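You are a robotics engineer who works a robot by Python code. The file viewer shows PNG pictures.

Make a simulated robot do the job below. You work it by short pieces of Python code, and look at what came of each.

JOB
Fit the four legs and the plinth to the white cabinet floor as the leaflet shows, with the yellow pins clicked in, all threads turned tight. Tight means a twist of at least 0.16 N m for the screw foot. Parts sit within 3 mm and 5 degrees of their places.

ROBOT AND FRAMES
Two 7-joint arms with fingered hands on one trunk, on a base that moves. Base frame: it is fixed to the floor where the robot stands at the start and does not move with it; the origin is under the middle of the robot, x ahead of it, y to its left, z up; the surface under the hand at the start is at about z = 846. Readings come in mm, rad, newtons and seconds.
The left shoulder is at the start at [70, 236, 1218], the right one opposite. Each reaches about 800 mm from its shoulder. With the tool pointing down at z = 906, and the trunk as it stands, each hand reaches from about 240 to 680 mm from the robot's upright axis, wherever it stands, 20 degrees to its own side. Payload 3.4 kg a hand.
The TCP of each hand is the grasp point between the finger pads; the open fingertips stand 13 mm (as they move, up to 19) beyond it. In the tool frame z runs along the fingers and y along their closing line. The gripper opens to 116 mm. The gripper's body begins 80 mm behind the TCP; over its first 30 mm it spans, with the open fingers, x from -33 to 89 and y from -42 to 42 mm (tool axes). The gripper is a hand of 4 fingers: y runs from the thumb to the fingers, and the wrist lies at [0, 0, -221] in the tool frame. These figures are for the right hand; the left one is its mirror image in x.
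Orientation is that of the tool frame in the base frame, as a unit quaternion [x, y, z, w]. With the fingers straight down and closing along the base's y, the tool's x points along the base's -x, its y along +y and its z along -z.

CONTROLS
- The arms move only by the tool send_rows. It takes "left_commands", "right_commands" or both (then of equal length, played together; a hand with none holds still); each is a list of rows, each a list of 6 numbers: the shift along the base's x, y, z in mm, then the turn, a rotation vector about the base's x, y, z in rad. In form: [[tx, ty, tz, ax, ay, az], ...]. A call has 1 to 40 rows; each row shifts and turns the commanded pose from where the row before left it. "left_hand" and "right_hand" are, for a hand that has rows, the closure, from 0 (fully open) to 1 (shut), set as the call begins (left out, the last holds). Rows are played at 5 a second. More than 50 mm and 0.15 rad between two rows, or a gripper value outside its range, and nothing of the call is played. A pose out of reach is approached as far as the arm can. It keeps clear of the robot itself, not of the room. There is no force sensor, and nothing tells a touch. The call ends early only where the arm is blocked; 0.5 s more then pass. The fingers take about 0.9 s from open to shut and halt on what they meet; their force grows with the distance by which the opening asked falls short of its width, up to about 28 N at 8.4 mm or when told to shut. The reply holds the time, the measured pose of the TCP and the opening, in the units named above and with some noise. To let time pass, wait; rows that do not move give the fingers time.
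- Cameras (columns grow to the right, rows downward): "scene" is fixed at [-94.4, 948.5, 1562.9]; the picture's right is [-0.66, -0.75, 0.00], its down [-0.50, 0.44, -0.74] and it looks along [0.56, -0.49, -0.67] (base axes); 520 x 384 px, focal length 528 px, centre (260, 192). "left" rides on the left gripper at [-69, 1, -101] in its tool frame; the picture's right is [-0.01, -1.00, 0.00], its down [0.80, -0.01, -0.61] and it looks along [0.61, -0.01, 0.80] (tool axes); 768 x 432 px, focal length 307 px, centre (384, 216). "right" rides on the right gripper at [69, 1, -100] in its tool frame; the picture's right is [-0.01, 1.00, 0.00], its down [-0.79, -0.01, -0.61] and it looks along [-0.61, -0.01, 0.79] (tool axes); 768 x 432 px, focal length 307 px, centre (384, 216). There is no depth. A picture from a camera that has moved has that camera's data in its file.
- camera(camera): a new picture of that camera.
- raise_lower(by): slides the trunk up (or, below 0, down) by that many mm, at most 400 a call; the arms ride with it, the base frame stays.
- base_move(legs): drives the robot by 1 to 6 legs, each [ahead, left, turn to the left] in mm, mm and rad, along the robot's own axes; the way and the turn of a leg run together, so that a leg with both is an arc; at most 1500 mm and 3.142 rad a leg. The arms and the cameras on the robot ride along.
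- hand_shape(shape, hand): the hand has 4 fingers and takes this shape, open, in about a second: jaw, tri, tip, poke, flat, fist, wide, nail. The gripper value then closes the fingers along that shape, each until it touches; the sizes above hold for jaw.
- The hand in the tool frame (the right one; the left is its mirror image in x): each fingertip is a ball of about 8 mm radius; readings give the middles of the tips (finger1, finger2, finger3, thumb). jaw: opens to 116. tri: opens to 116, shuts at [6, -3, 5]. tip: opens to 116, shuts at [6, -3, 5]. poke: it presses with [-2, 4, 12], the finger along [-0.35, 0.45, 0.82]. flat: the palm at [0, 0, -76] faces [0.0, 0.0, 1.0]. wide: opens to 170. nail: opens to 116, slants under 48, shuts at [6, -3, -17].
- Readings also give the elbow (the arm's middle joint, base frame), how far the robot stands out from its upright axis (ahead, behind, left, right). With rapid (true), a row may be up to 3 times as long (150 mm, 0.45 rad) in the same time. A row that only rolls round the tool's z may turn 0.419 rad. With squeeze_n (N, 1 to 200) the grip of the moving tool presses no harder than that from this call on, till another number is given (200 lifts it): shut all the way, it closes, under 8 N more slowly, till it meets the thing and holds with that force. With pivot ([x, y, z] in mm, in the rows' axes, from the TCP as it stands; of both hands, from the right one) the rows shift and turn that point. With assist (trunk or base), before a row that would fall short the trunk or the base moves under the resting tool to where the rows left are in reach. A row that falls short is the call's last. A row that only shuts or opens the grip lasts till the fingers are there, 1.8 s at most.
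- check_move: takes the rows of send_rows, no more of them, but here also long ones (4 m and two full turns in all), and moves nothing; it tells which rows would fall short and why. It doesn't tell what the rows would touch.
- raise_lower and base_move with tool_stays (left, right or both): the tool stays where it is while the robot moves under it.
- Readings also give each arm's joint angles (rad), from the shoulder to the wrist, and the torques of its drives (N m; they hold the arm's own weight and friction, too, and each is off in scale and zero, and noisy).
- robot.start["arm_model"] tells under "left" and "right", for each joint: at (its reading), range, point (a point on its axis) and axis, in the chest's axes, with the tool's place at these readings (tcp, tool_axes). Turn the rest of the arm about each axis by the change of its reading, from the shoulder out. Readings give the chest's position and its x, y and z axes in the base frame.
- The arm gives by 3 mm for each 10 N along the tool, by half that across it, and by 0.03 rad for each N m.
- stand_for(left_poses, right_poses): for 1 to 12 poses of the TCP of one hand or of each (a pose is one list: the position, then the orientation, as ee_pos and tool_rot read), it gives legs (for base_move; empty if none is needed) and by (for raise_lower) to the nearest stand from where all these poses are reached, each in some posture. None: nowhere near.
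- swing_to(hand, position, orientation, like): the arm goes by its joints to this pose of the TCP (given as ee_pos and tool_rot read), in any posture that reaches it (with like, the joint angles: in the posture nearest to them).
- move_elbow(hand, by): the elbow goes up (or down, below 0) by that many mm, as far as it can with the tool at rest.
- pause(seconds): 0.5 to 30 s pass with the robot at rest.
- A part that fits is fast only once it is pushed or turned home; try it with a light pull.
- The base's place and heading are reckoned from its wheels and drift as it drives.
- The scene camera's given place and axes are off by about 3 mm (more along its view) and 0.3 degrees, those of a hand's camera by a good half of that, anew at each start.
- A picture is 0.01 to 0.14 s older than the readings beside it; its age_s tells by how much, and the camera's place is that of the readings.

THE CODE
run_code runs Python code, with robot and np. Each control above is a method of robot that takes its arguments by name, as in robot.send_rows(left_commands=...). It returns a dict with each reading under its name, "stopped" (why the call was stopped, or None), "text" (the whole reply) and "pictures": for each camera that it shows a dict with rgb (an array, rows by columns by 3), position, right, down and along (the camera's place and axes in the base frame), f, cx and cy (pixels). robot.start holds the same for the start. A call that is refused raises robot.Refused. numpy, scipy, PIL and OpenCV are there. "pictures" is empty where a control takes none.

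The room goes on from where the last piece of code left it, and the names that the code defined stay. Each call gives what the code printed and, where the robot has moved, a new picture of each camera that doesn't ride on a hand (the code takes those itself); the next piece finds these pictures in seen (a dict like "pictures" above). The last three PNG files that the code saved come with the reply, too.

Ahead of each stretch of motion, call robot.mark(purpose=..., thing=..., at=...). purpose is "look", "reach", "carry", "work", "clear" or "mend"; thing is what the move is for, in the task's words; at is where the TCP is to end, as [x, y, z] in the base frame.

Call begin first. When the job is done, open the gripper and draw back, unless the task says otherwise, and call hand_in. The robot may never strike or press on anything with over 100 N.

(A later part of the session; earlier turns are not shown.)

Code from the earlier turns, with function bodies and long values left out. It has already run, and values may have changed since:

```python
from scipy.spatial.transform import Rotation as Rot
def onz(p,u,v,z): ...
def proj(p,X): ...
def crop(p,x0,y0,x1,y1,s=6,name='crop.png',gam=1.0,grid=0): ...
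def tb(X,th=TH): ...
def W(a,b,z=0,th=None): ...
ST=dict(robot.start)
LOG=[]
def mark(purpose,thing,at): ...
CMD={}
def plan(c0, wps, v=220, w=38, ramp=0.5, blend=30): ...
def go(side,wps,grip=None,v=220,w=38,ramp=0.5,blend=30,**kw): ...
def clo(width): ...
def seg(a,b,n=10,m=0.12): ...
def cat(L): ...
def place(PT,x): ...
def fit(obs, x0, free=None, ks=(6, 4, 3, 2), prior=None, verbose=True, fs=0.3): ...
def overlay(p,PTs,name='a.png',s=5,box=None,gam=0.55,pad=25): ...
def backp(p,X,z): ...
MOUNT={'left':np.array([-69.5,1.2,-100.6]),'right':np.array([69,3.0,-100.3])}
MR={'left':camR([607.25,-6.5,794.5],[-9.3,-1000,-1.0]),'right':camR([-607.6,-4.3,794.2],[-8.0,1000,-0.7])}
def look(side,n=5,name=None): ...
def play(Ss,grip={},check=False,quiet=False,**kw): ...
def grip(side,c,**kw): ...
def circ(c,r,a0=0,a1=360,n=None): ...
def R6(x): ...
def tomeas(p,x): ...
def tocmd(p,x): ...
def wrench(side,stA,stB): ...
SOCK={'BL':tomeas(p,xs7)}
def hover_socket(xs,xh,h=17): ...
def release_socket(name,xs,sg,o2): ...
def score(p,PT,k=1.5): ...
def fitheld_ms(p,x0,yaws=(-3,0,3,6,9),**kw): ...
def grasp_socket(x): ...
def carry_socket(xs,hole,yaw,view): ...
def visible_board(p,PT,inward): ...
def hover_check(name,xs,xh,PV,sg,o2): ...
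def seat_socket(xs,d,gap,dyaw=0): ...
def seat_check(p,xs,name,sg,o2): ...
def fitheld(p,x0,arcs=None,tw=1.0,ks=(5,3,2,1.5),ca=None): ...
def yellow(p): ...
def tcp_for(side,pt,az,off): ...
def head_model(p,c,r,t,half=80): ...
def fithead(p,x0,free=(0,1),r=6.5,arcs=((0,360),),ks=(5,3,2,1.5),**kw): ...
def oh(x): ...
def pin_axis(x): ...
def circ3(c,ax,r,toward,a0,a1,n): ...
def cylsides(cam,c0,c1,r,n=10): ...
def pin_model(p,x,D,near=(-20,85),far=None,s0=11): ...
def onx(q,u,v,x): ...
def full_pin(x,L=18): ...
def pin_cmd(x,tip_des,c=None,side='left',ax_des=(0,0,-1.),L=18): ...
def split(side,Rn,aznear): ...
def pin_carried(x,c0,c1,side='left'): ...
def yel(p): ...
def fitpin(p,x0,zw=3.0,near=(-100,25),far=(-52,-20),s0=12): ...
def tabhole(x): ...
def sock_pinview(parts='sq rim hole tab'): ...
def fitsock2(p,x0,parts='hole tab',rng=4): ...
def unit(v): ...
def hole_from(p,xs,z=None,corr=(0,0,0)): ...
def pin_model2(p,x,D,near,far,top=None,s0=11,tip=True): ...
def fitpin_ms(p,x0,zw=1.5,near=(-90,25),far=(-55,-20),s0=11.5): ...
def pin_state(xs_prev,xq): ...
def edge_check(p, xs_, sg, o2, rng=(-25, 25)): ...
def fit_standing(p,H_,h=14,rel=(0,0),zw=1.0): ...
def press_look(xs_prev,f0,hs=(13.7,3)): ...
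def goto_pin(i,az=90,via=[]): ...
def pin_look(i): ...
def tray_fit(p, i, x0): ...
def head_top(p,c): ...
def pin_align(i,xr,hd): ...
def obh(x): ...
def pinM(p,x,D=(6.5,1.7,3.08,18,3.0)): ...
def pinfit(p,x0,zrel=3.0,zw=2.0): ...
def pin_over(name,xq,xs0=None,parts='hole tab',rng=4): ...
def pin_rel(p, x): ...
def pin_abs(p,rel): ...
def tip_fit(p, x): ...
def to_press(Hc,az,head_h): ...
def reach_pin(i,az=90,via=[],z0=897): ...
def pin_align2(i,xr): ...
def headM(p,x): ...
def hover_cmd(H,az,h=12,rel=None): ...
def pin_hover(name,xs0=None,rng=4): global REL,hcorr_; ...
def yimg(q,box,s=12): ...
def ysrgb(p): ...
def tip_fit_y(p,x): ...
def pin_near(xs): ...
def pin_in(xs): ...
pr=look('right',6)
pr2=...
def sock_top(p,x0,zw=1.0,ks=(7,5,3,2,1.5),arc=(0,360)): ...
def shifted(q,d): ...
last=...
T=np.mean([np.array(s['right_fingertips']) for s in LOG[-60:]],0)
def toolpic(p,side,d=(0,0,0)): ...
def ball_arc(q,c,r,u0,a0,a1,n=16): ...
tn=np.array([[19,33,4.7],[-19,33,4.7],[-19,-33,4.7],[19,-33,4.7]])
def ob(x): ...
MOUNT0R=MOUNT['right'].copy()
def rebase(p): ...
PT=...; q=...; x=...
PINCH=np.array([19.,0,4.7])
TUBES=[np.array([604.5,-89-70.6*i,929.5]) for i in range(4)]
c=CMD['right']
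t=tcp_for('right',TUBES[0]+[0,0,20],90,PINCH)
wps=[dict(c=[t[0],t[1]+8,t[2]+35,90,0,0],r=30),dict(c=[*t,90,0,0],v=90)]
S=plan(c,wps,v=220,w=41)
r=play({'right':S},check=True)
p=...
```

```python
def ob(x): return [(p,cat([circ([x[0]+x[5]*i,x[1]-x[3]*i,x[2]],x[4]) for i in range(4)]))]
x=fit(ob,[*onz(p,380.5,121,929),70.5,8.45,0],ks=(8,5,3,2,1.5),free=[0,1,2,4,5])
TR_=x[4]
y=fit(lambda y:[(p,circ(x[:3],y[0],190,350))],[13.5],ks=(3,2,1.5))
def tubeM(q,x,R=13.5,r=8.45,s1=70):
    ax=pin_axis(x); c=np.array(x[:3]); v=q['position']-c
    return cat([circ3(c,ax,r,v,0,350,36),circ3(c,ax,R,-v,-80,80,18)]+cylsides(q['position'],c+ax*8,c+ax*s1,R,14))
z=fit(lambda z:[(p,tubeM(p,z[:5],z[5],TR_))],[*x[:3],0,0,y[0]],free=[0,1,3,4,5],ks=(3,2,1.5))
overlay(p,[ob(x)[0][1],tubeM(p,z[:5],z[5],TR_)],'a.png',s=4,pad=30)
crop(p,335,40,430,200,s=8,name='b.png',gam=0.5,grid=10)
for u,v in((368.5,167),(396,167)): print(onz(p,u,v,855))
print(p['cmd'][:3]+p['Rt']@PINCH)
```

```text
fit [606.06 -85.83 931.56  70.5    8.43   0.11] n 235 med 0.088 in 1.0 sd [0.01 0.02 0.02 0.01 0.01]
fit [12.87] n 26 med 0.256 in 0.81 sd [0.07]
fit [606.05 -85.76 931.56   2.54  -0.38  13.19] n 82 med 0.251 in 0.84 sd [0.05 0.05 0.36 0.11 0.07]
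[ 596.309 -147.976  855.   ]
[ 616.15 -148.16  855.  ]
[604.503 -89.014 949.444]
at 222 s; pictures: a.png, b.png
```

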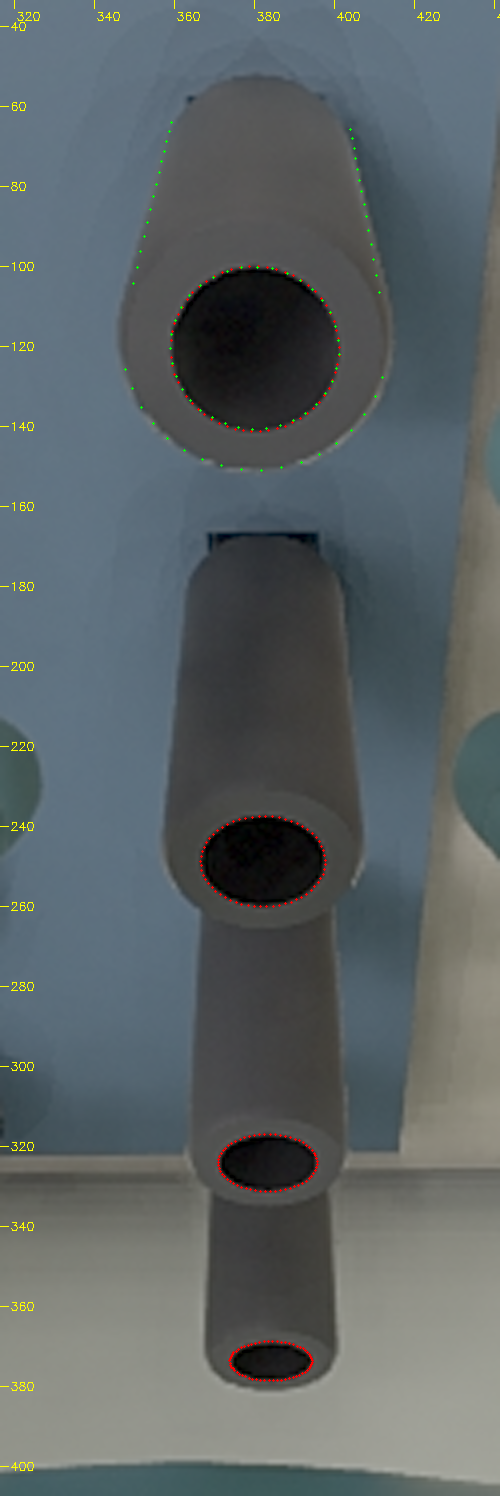

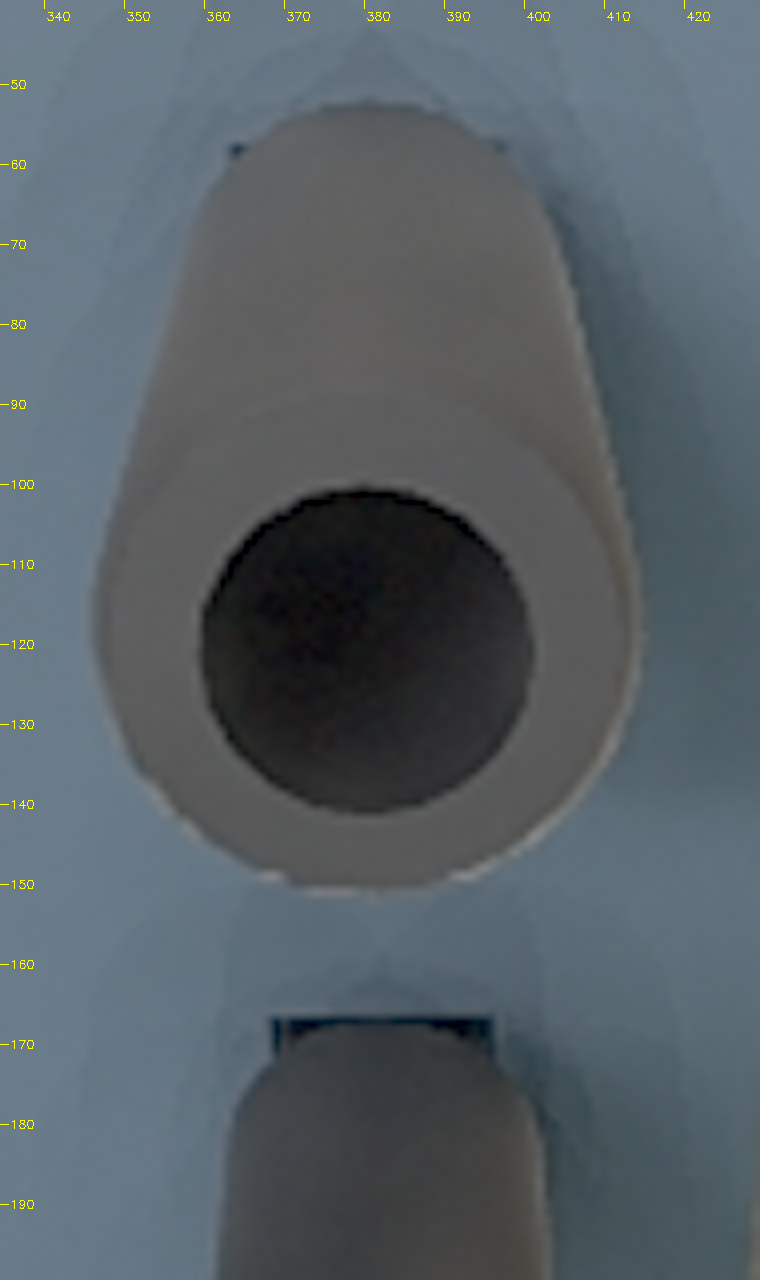

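```python
p1=p; x1=x.copy()
t=tcp_for('right',np.array([606.05,-86.2,920.8]),90,PINCH)
go('right',[[*t,90,0,0]],v=70,ramp=0.3)
p=look('right',4,'b.png')
def ob(x): return [(p,cat([circ([x[0]+x[5]*i,x[1]-x[3]*i,x[2]],x[4]) for i in range(3)]))]
x=fit(ob,x1,ks=(6,4,3,2,1.5),free=[0,1,2,4,5]); print('top - pinch',x[:3]-(p['cmd'][:3]+p['Rt']@PINCH), 'meas',tomeas(p,x)[:3],tomeas(p1,x1)[:3])
overlay(p,[ob(x)[0][1]],'a.png',s=4,pad=40)
```

```text
right cmd [ 606.05 -105.2   925.5    90.      0.      0.  ] meas-cmd [ 0.   1.4 -0.5] rot [-0.25 -0.05  0.06] grip 43.1 t 223.5
   q [1.471, 1.194, -1.658, 1.6, 1.524, -1.391, 0.415] tau [10.53, 0.12, 6.53, 1.08, -0.06, 0.18, -0.05]
pic 110 right off [-0.6  1.1 -0.4] rot [-0.17  0.04  0.01]
fit [605.87 -87.07 931.79  70.5    8.44   0.09] n 180 med 0.085 in 1.0 sd [0.01 0.02 0.02 0.01 0.01]
top - pinch [-0.176 -0.86  11.045] meas [605.287 -85.993 931.392] [604.563 -85.049 932.309]
at 224 s; pictures: scene, b.png, a.png
```

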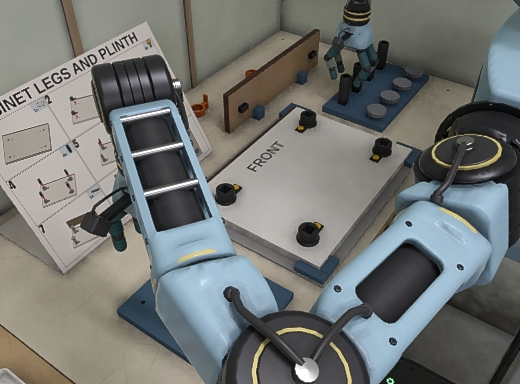

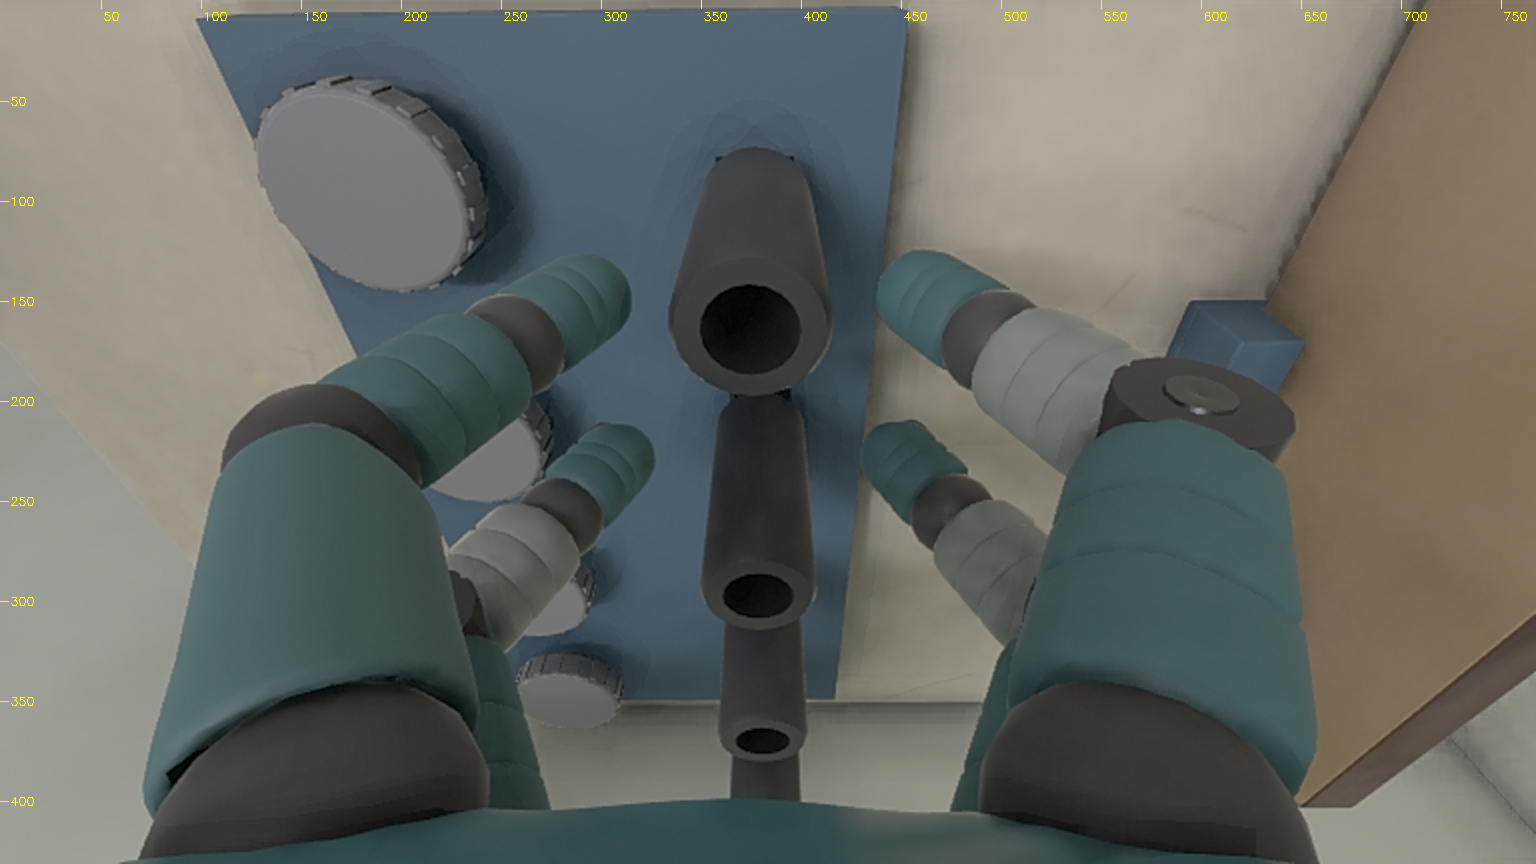

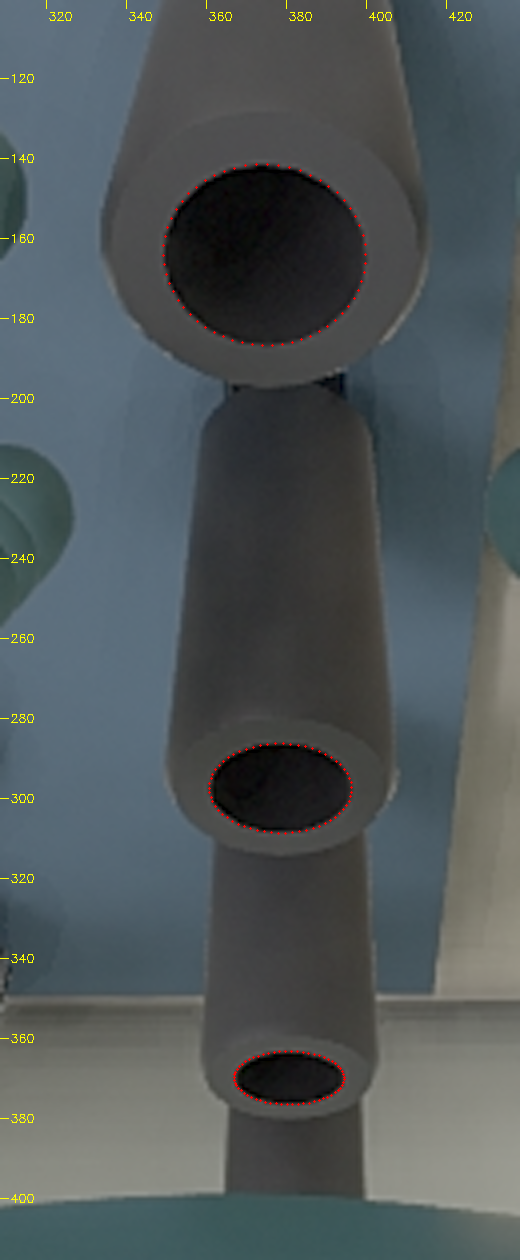

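```python
def tubeM(q,x,R=13.8,r=8.44,Lb=70,parts='in sides low',s0=22):
    ax=pin_axis(x); c=np.array(x[:3]); v=q['position']-c; L=[]
    if 'in' in parts: L+=[circ3(c,ax,r,v,0,350,36)]
    if 'sides' in parts: L+=cylsides(q['position'],c+ax*s0,c+ax*(Lb-4),R,14)
    if 'low' in parts: L+=[circ3(c+ax*Lb,ax,R,v,-70,70,24)]
    return cat(L)
for L0 in (66,70,74):
    z=fit(lambda z:[(p,tubeM(p,z[:5],z[5],8.44,z[6],s0=4))],[*x[:3],0,0,13.8,L0],free=[0,1,4,5,6],ks=(4,3,2,1.5))
TBR,TBL=z[5],z[6]; p_pre=p
c=CMD['right'].copy(); c[1]-=1.0
go('right',[c],v=10,ramp=0.2,quiet=True)
grip('right',1.0,squeeze_n=6); print(ST['right_fingertips'])
mark('carry','tube',W(442,338,945))
c[2]+=28; go('right',[c],v=50,ramp=0.3); print(ST['right_fingertips'])
p=look('right',4,'b.png')
def tubefit(p,x0,ks=(8,5,3,2,1.5)):
    x=fit(lambda x:[(p,tubeM(p,x,TBR,8.44,TBL,'in'))],x0,free=[0,1,2],ks=ks,verbose=False)
    x=fit(lambda x:[(p,tubeM(p,x,TBR,8.44,TBL))],x,ks=ks)
    print('top - pinch (tool)',np.round(p['Rt'].T@(x[:3]-p['cmd'][:3])-PINCH,2)); return x
xt=tubefit(p,np.r_[p['cmd'][:3]+p['Rt']@(PINCH+[0,0,-11]),0,0]); overlay(p,[tubeM(p,xt,TBR,8.44,TBL)],'a.png',s=7,pad=25)
```

```text
fit [605.89 -87.08 931.79   0.    -0.04  13.99  65.29] n 88 med 0.116 in 0.99 sd [0.02 0.02 0.03 0.02 0.17]
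fit [605.89 -87.08 931.79   0.    -0.04  13.99  65.29] n 88 med 0.116 in 0.99 sd [0.02 0.02 0.03 0.02 0.17]
fit [605.89 -87.08 931.79   0.    -0.04  13.99  65.29] n 88 med 0.116 in 0.99 sd [0.02 0.02 0.03 0.02 0.17]
right cmd [ 606.05 -106.2   925.5    90.      0.      0.  ] meas-cmd [-0.9  1.9  0.1] rot [-0.18 -0.14  0.06] grip 18.4 t 225.7
   q [1.471, 1.197, -1.658, 1.602, 1.524, -1.391, 0.414] tau [11.09, 0.97, 7.28, 0.47, 0.05, 0.18, -0.1]
[[18.9, 23.2, 3.6], [-19.8, 11.6, 5.3], [-18.6, -11.7, 5.0], [19.2, -19.7, 5.6]]
right cmd [ 606.05 -106.2   953.5    90.      0.      0.  ] meas-cmd [ 0.6  1.7 -0.3] rot [-0.18 -0.14  0.06] grip 13.1 t 227.4
   q [1.511, 1.211, -1.621, 1.621, 1.539, -1.463, 0.415] tau [11.42, 0.36, 7.05, 1.14, 0.09, 0.02, -0.13]
[[19.1, 21.9, 5.2], [-18.7, 6.8, 4.3], [-19.1, -5.9, 4.1], [19.1, -17.7, 4.9]]
pic 111 right off [-1.3  1.4  0.5] rot [-0.15 -0.12  0.02]
fit [608.47 -87.78 959.53   0.08   0.74] n 87 med 0.101 in 0.93 sd [0.01 0.04 0.08 0.04 0.03]
top - pinch (tool) [ -0.6    2.44 -10.77]
at 227 s; pictures: scene, b.png, a.png
```

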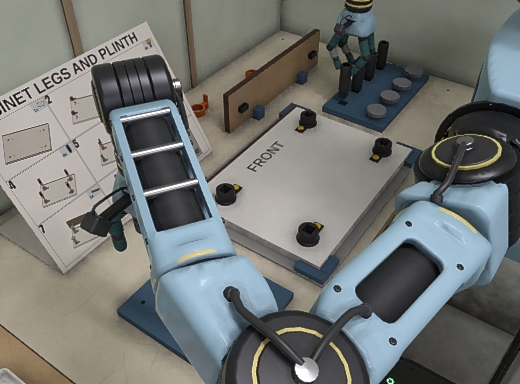

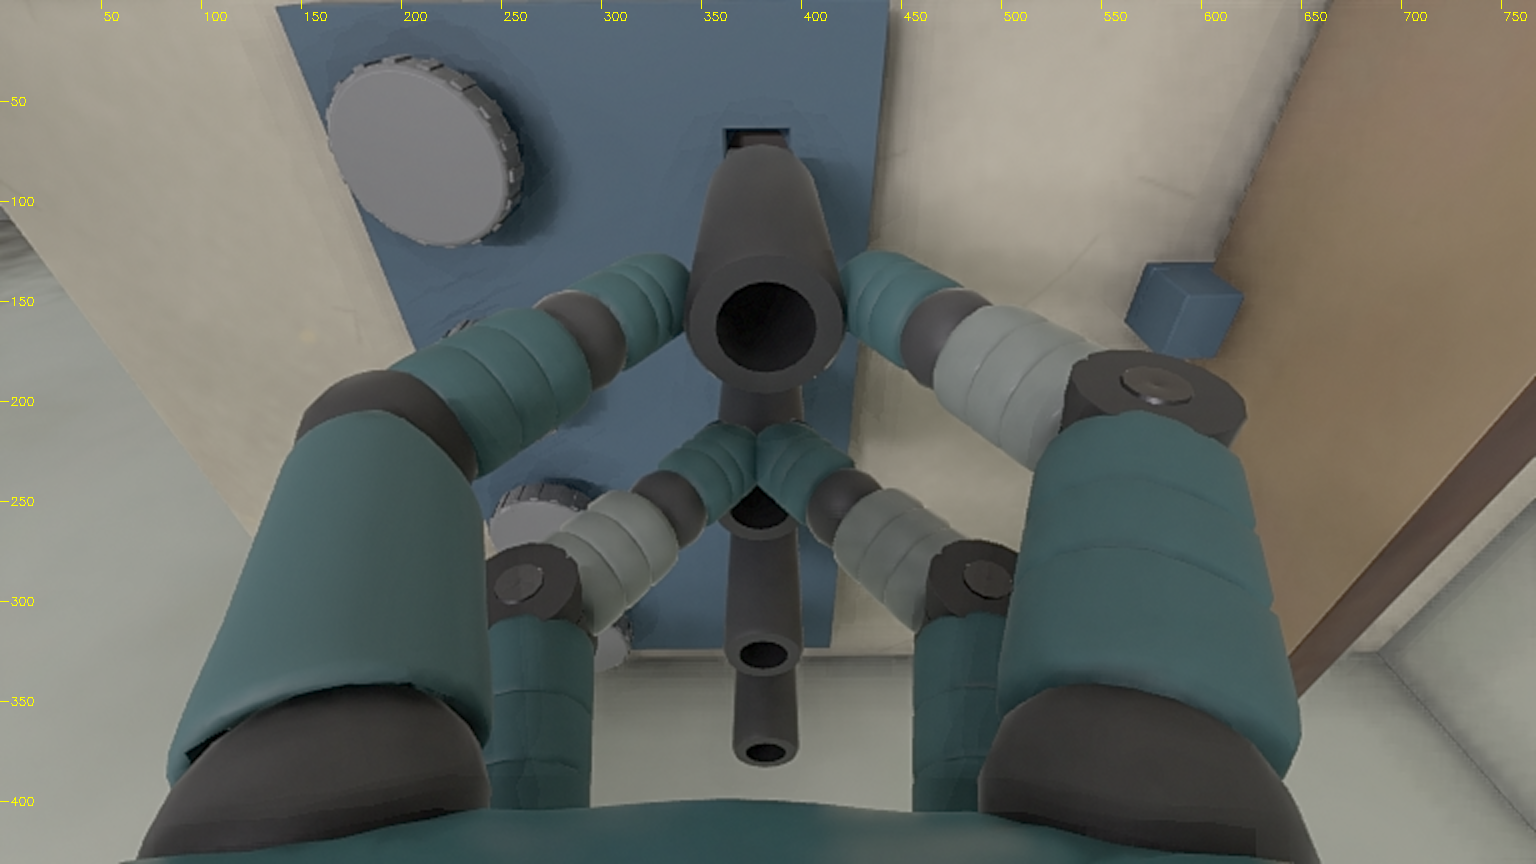

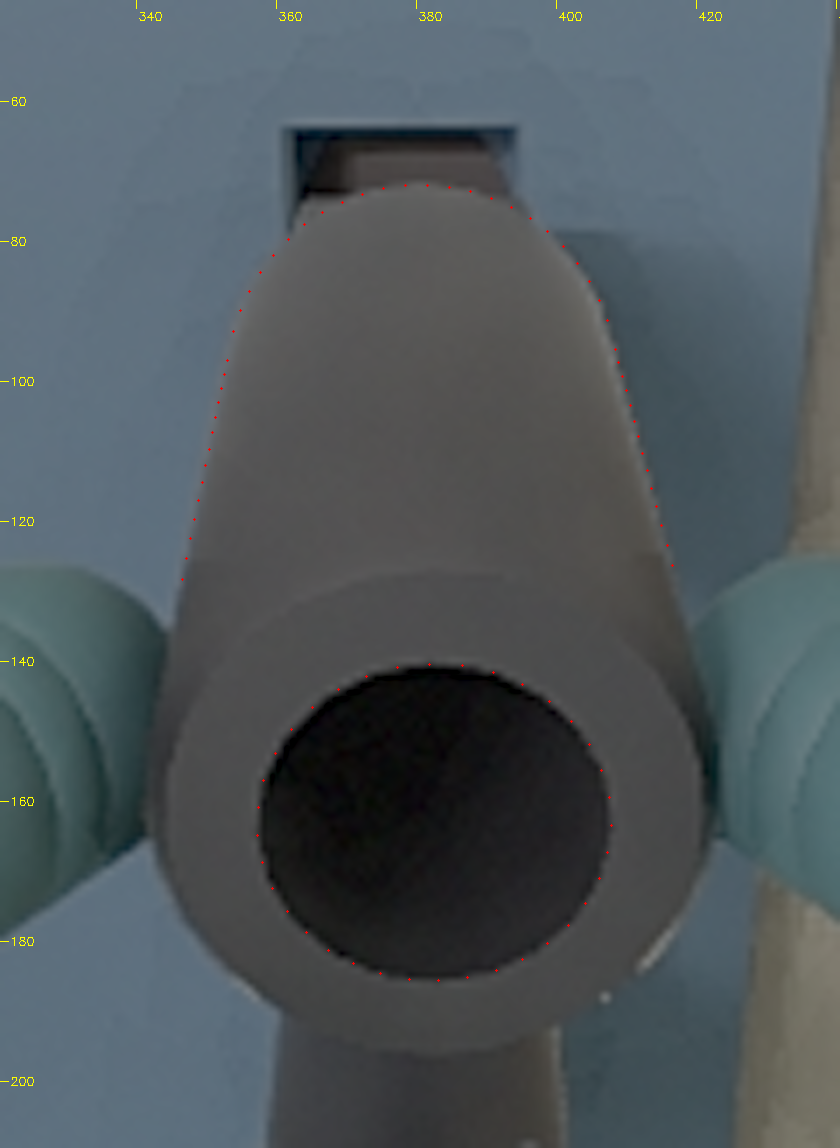

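```python
for L in (80,85,90): print(L,[np.round(proj(p,xt[:3]+L*pin_axis(xt)+[s*8.1,8.1,0]),1) for s in(-1,1)])
crop(p,350,58,410,95,s=16,name='b.png',gam=0.5,grid=5)
TREL=pin_rel(p,xt)
SN={'BL':np.array([438.9,357.8,889.5,0]),'FL':np.array([623.7,357.3,889.5,0]),'FR':np.array([623.4,47.8,889.5,0]),'BR':np.array([438.8,47.9,889.5,0])}
def tube_cmd(xt,end_des,L=86): return pin_cmd(xt,end_des,side='right',L=L)
cT=tube_cmd(xt,SN['BL'][:3]+[0,0,14]); print(cT)
c0=CMD['right'].copy()
wps=[dict(c=[c0[0],c0[1]+5,1000,*c0[3:]],v=150,r=30),dict(c=[cT[0],cT[1]-6,1004,*cT[3:]],r=20),dict(c=cT,v=80)]
S=plan(c0,wps,v=200,w=41,ramp=0.6); r=play({'right':S},check=True)
if 'every row is in reach' in r['text']:
    play({'right':S}); print(ST['right_fingertips'])
    p=look('right',4,'a.png'); xt=tubefit(p,pin_abs(p,TREL))
```

```text
80 [array([364.9,  77.4]), array([395.9,  77.2])]
85 [array([365.2,  75.1]), array([395.4,  74.8])]
90 [array([365.5,  72.8]), array([395. ,  72.5])]
[436.553 339.372 983.465  90.     -0.079  -0.739]
17 rows: every row is in reach
right fingertips at the last pose, as now bent (base frame): [[357.0, 460.0, 978.0], [351.0, 419.0, 979.0], [339.0, 416.0, 979.0], [318.0, 450.0, 978.0]]
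right cmd [436.55 339.37 983.46  90.    -0.08  -0.74] meas-cmd [-1.2  2.  -0.5] rot [-0.14  0.28 -0.03] grip 13.1 t 232.2
   q [1.581, 0.136, -1.618, 1.915, 1.555, -1.529, 1.782] tau [11.29, 0.89, 7.3, 0.62, -0.04, 0.18, -0.11]
[[18.7, 20.6, 5.2], [-18.7, 6.8, 4.3], [-19.1, -5.9, 4.1], [19.1, -17.7, 4.9]]
pic 112 right off [-2.8  2.2 -0.3] rot [-0.08  0.22 -0.08]
fit [438.48 357.47 989.29   0.11  -0.02] n 87 med 0.12 in 0.98 sd [0.02 0.06 0.11 0.05 0.03]
top - pinch (tool) [ -0.92   1.95 -10.56]
at 232 s; pictures: scene, b.png, a.png
```

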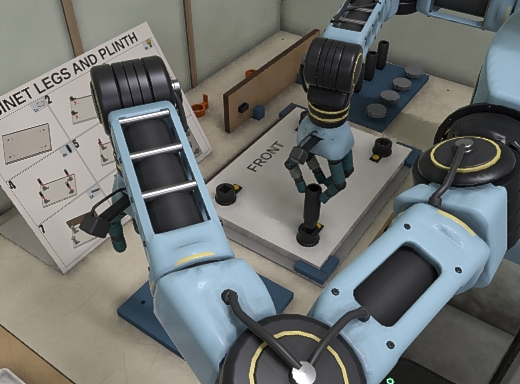

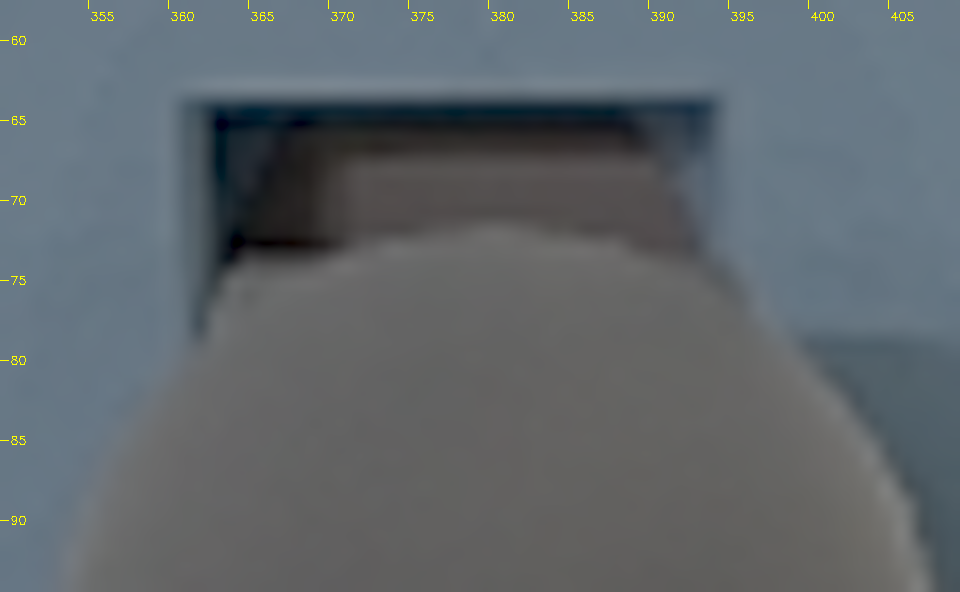

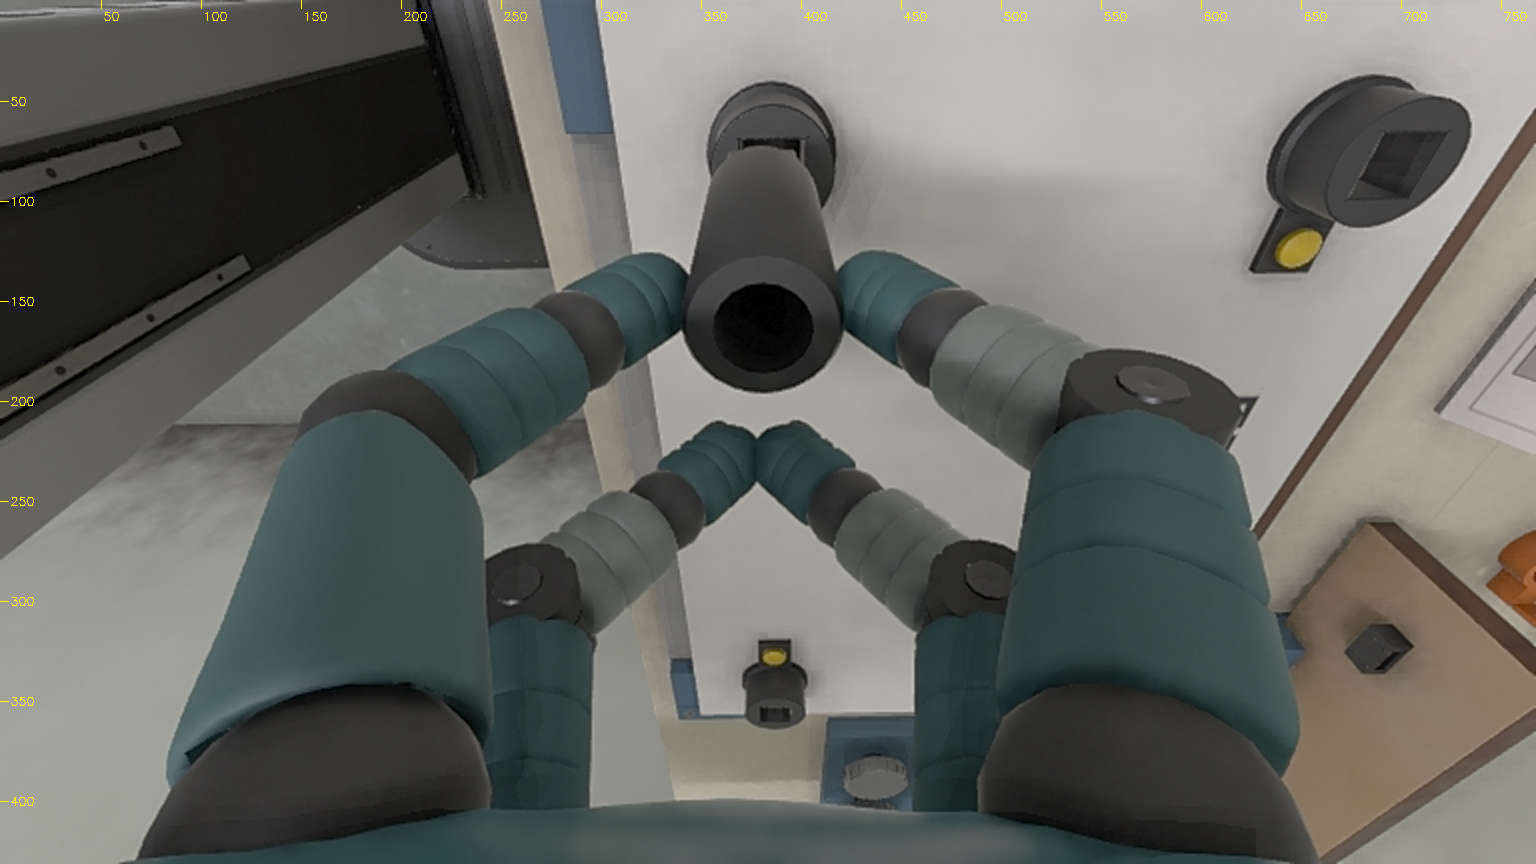

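```python
xf,PTf=sock_top(p,SN['FL']-np.r_[p['off'],0],zw=0.05); print('FL',xf)
def sockN(x,FR_=None):
    a=9.65; L=[circ([0,0,0],18.05,-12,192,34),seg([a,a,0],[-a,a,0],12)]
    if FR_: L+=[circ([0,0,-20],FR_,25,155,24)]
    return place(cat(L),x)
best=None
for da in (-2,0,2):
  for db in (-2,0,2):
    x=fit(lambda x:[(p,sockN(x))],[441+da,357+db,xf[2],0],ks=(5,3,2,1.5),prior=lambda x:np.array([0.5*(x[2]-xf[2])]),verbose=False); s=score(p,sockN(x))
    if best is None or s>best[0]: best=(s,x)
print(best); xs=best[1]
y=fit(lambda y:[(p,circ(xs[:3]-[0,0,20],y[0],25,155,24))],[20.5],ks=(4,2,1.5))
end=xt[:3]+86*pin_axis(xt); print('end - socket',end-xs[:3])
sq=np.array([xt[:3]+87*pin_axis(xt)+[s*8.2,8.2,0] for s in(-1,1)])
overlay(p,[sockN(xs,y[0]),tubeM(p,xt,TBR,8.44,TBL,'low'),(sq,sq)],'a.png',s=14,pad=8,gam=0.55)
```

```text
fit [623.6  357.09 893.78   0.01] n 101 med 0.217 in 0.75 sd [0.4  0.11 0.37 0.86]
FL [623.597 357.092 893.785   0.013]
(np.float64(0.8260869565217391), array([441.52 , 357.877, 896.644,   1.013]))
fit [20.56] n 24 med 0.251 in 1.0 sd [0.07]
end - socket [-3.015 -0.237  6.649]
at 232 s; pictures: a.png
```

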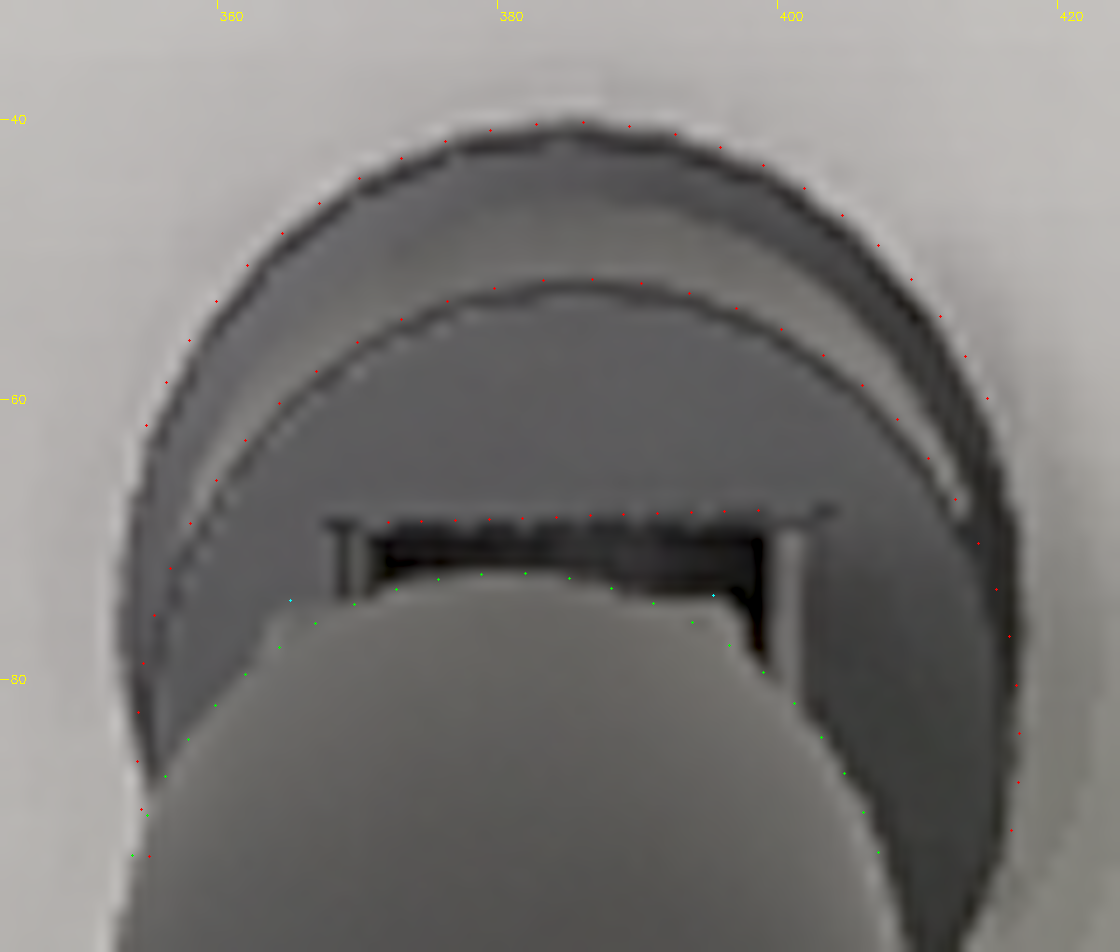

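```python
import io,contextlib
def sock_top2(p,x0,arc=(0,360),sq=True):
    def M(x):
        a=x[5]; L=[circ([0,0,0],x[4],*arc)]+([seg([a,a,0],[-a,a,0]),seg([-a,-a,0],[a,-a,0]),seg([a,-a,0],[a,a,0]),seg([-a,a,0],[-a,-a,0])] if sq else [])
        return place(cat(L),x[:4])
    x=fit(lambda x:[(p,M(x))],np.r_[x0[:4],18.3,9.8],free=[0,1,3,4,5] if sq else [0,1,4],ks=(4,3,2,1.5),verbose=False); return x,M(x)
for z in (887,890,893):
    a_,A=sock_top2(p,np.r_[backp(p,xs[:3],z),0],(-12,192),False); b_,B=sock_top2(p,np.r_[backp(p,xf[:3],z),0]); c_,C=sock_top2(p,np.r_[onz(p,387.5,356,z),0])
    print(z,np.round(a_,1),np.round(b_,1),np.round(c_,1),np.linalg.norm(a_[:2]-b_[:2]),np.linalg.norm(a_[:2]-c_[:2]))
overlay(p,[B],'a.png',s=10,pad=8); overlay(p,[C],'b.png',s=16,pad=12)
pl=look('left',6); crop(pl,310,250,400,390,s=8,name='c.png',gam=0.6,grid=10)
```

```text
887 [441.6 355.4 887.    0.   19.    9.8] [630.2 355.3 887.   -0.5  18.8   9.8] [441.6  36.7 887.    1.   18.5   9.1] 188.54376501212855 318.711898974996
890 [441.6 356.2 890.    0.   18.7   9.8] [627.2 356.1 890.   -0.5  18.5   9.7] [441.6  42.4 890.    1.   18.2   9. ] 185.63274689725384 313.792618511355
893 [441.6 357.  893.    0.   18.4   9.8] [624.3 356.9 893.   -0.6  18.2   9.5] [441.5  48.1 893.    1.   17.9   8.9] 182.73259180079873 308.8815557563773
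pic 113 left off [1.  0.3 0.8] rot [ 0.09  0.06 -0.08]
at 232 s; pictures: a.png, b.png, c.png
```

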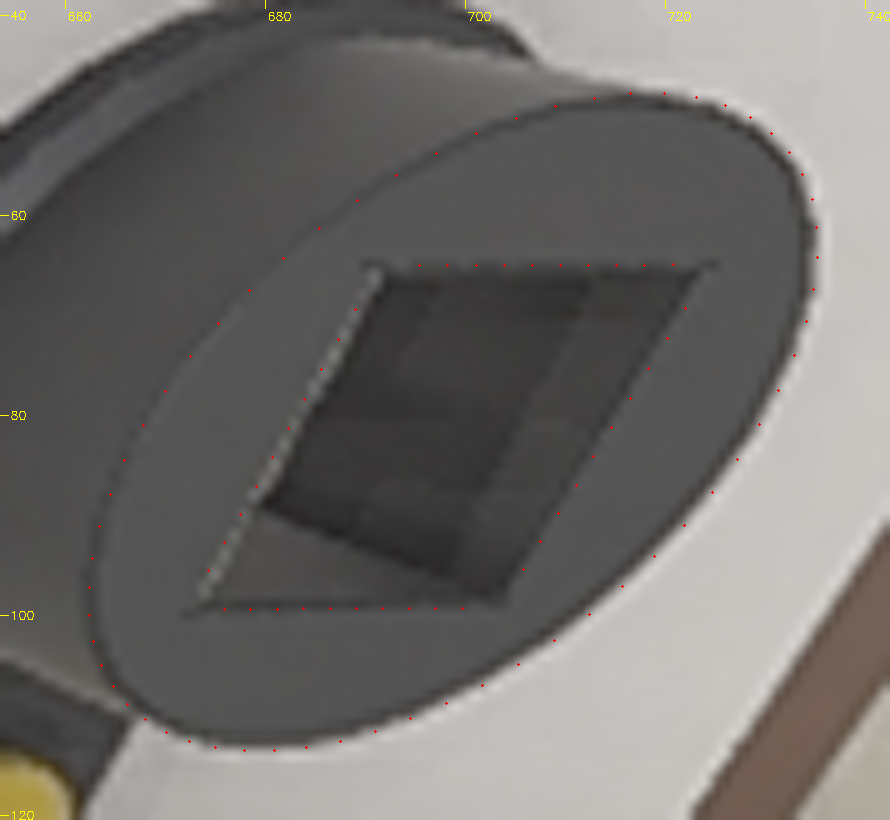

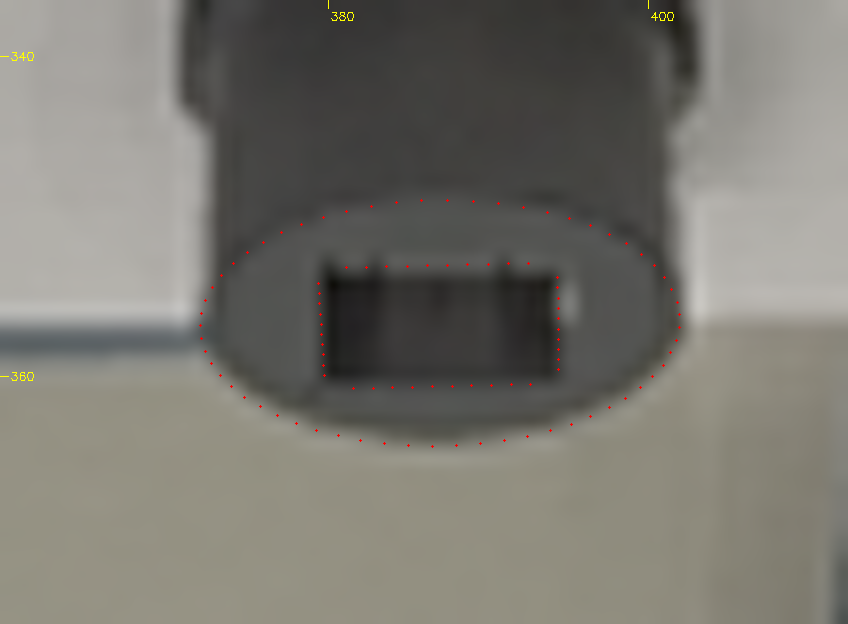

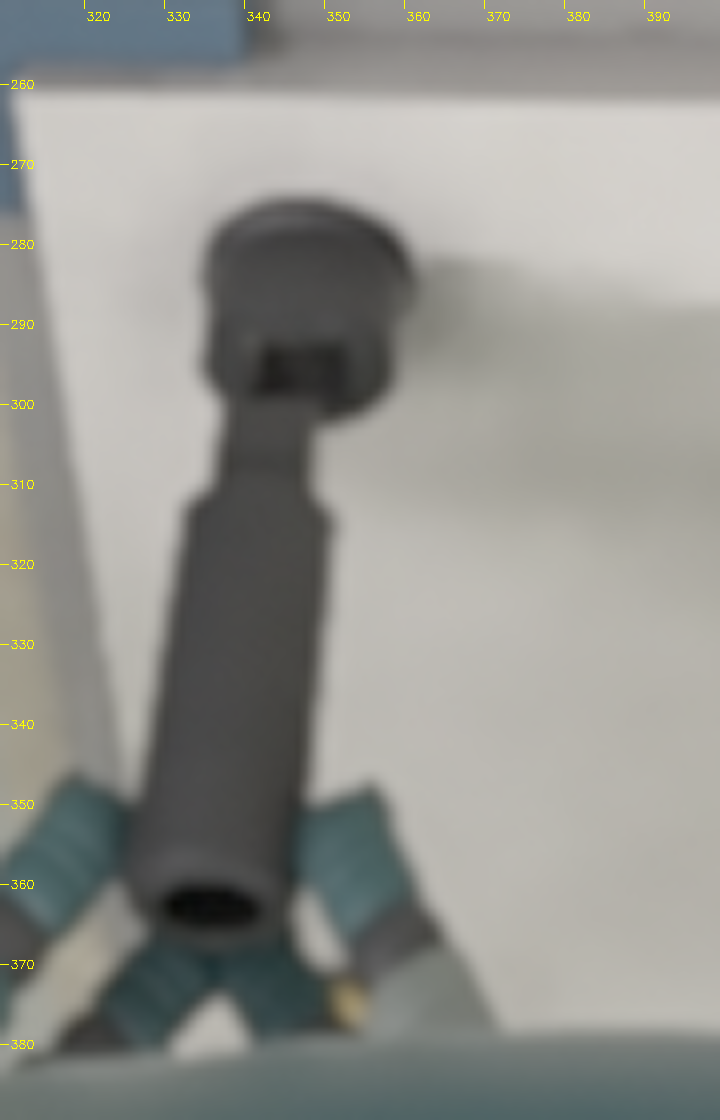

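```python
def sock_near(p,x0,zfix=True):
    M=lambda x:place(cat([circ([0,0,0],x[4],-5,185,34),circ([0,0,-20],x[4]+2.65,30,150,24)]),x[:4])
    best=None
    for d in ((0,0),(2,0),(-2,0),(0,2),(0,-2)):
        x=fit(lambda x:[(p,M(x))],np.r_[np.array(x0[:3])+[*d,0],0,18.55],free=[0,1,4],ks=(5,3,2,1.5),verbose=False,prior=lambda x:np.array([2*(x[4]-18.55)])); s=score(p,M(x))
        if best is None or s>best[0]: best=(s,x)
    print('socket',np.round(best[1],2),round(best[0],2)); return best[1],M(best[1])
xs,PT=sock_near(p,[441.6,356.6,891.5])
TL=85
def tube_step(xt,xs,h,v=30):
    c=tube_cmd(xt,xs[:3]+[0,0,h],TL); go('right',[c],v=v,ramp=0.25)
def tube_look(xs,name='a.png'):
    global TREL
    p=look('right',4); xt=tubefit(p,pin_abs(p,TREL),ks=(5,3,2,1.5)); TREL=pin_rel(p,xt)
    xs,PT=sock_near(p,xs); end=xt[:3]+TL*pin_axis(xt); print('end - socket',np.round(end-xs[:3],2),ST['right_fingertips'])
    sq=place(cat([seg([9.65,9.65,0],[-9.65,9.65,0],12,0)]),xs[:4])
    overlay(p,[PT,tubeM(p,xt,TBR,8.44,TBL,'low'),sq],name,s=12,pad=10,gam=0.55); return p,xt,xs
tube_step(xt,xs,3.5); p,xt,xs=tube_look(xs)
```

```text
socket [441.63 356.67 891.5    0.    18.45] 0.83
right cmd [439.71 338.56 974.21  90.    -0.19  -0.72] meas-cmd [-1.9  1.7 -0.2] rot [-0.03  0.26 -0.03] grip 13.1 t 233.1
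   q [1.569, 0.143, -1.632, 1.913, 1.538, -1.517, 1.773] tau [11.3, 0.45, 6.85, 0.29, -0.07, 0.2, -0.14]
pic 114 right off [-2.9  1.   0.1] rot [ 0.06  0.22 -0.04]
fit [441.63 356.64 980.07   0.21   0.04] n 88 med 0.099 in 0.93 sd [0.01 0.05 0.09 0.03 0.03]
top - pinch (tool) [ -0.93   1.95 -10.59]
socket [442.22 359.34 891.5    0.    17.58] 0.91
end - socket [-0.66 -2.4   3.57] [[18.7, 20.6, 5.2], [-18.7, 6.8, 4.3], [-19.1, -5.9, 4.1], [19.1, -17.7, 4.9]]
at 233 s; pictures: scene, a.png
```

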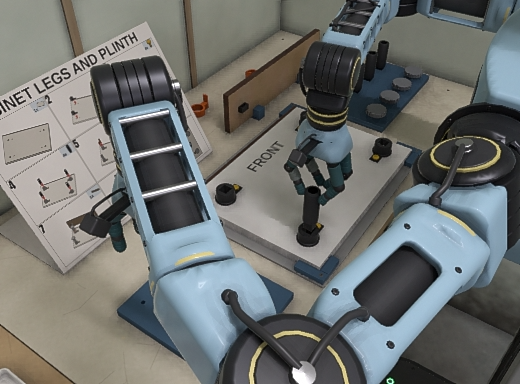

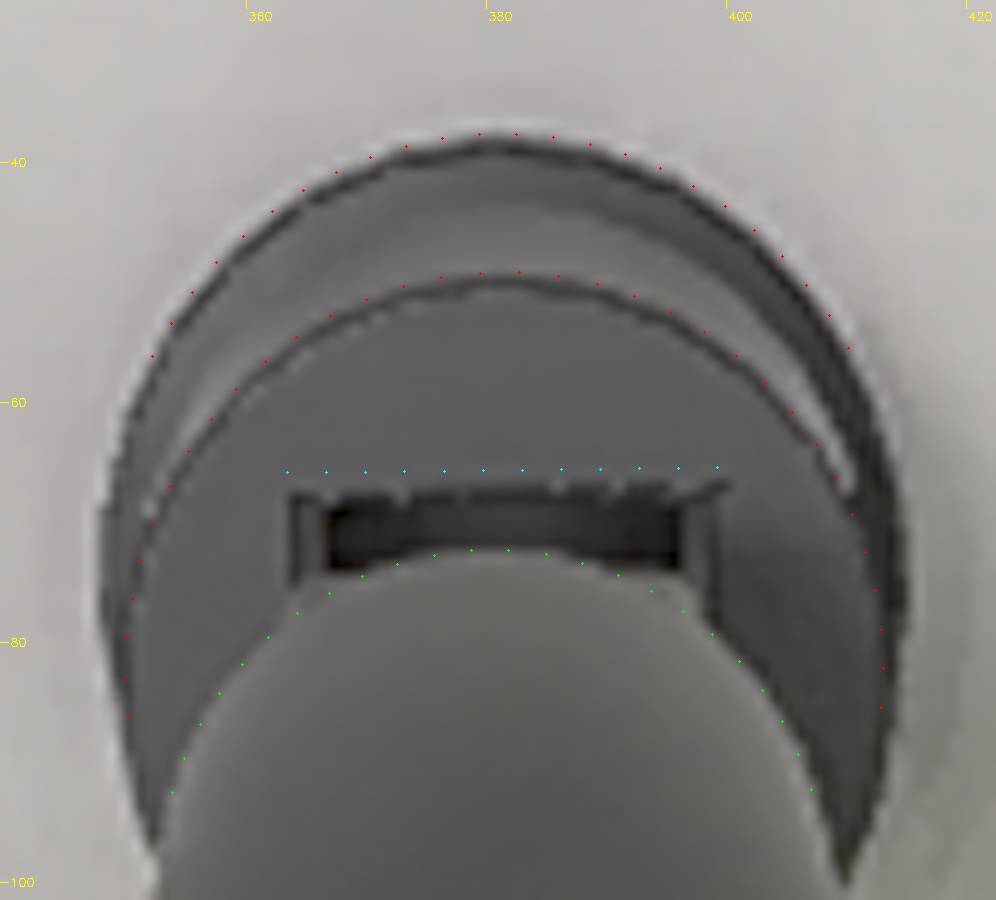

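```python
def sock_near(p,x0):
    M=lambda x:place(cat([circ([0,0,0],18.45,-5,185,34),circ([0,0,-20],21.1,30,150,24),seg([9.65,9.65,0],[-9.65,9.65,0],10)]),x[:4])
    best=None
    for d in ((0,0),(2,0),(-2,0),(0,2),(0,-2)):
        x=fit(lambda x:[(p,M(x))],np.r_[np.array(x0[:3])+[*d,0],0],free=[0,1],ks=(5,3,2,1.5),verbose=False); s=score(p,M(x))
        if best is None or s>best[0]: best=(s,x)
    print('socket',np.round(best[1],2),round(best[0],2)); return best[1],M(best[1])
xs,PT=sock_near(p,xs); print(xt[:3]+TL*pin_axis(xt)-xs[:3])
f0=LOG[-1]
c1=tube_cmd(xt,xs[:3]+[0,0,1.5],TL); c2=c1.copy(); c2[2]-=11
go('right',[dict(c=c1,v=8,r=0.5),dict(c=c2,v=16)],ramp=0.2)
print('F',wrench('right',f0,LOG[-1])); p,xt,xs=tube_look(xs)
```

```text
socket [442.31 358.41 891.5    0.  ] 0.79
[-0.742 -1.464  3.572]
right cmd [440.39 340.31 961.2   90.    -0.4   -0.76] meas-cmd [-1.9  1.5 -0.7] rot [-0.27 -0.05  0.06] grip 13.1 t 234.7
   q [1.552, 0.129, -1.66, 1.895, 1.51, -1.504, 1.773] tau [11.32, -0.12, 6.83, -0.43, -0.2, 0.26, -0.08]
F [ 0.615  0.716 -0.661]
pic 115 right off [-1.9  0.8  0.3] rot [-0.23 -0.03  0.  ]
fit [442.32 358.42 966.97  -0.18   0.06] n 88 med 0.11 in 0.98 sd [0.01 0.05 0.1  0.04 0.03]
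top - pinch (tool) [ -0.95   2.01 -10.64]
socket [442.03 358.35 891.5    0.  ] 0.71
end - socket [ 0.19 -0.2  -9.53] [[18.7, 20.6, 5.2], [-18.7, 6.8, 4.3], [-19.1, -5.9, 4.1], [19.1, -17.7, 4.9]]
at 235 s; pictures: scene, a.png
```

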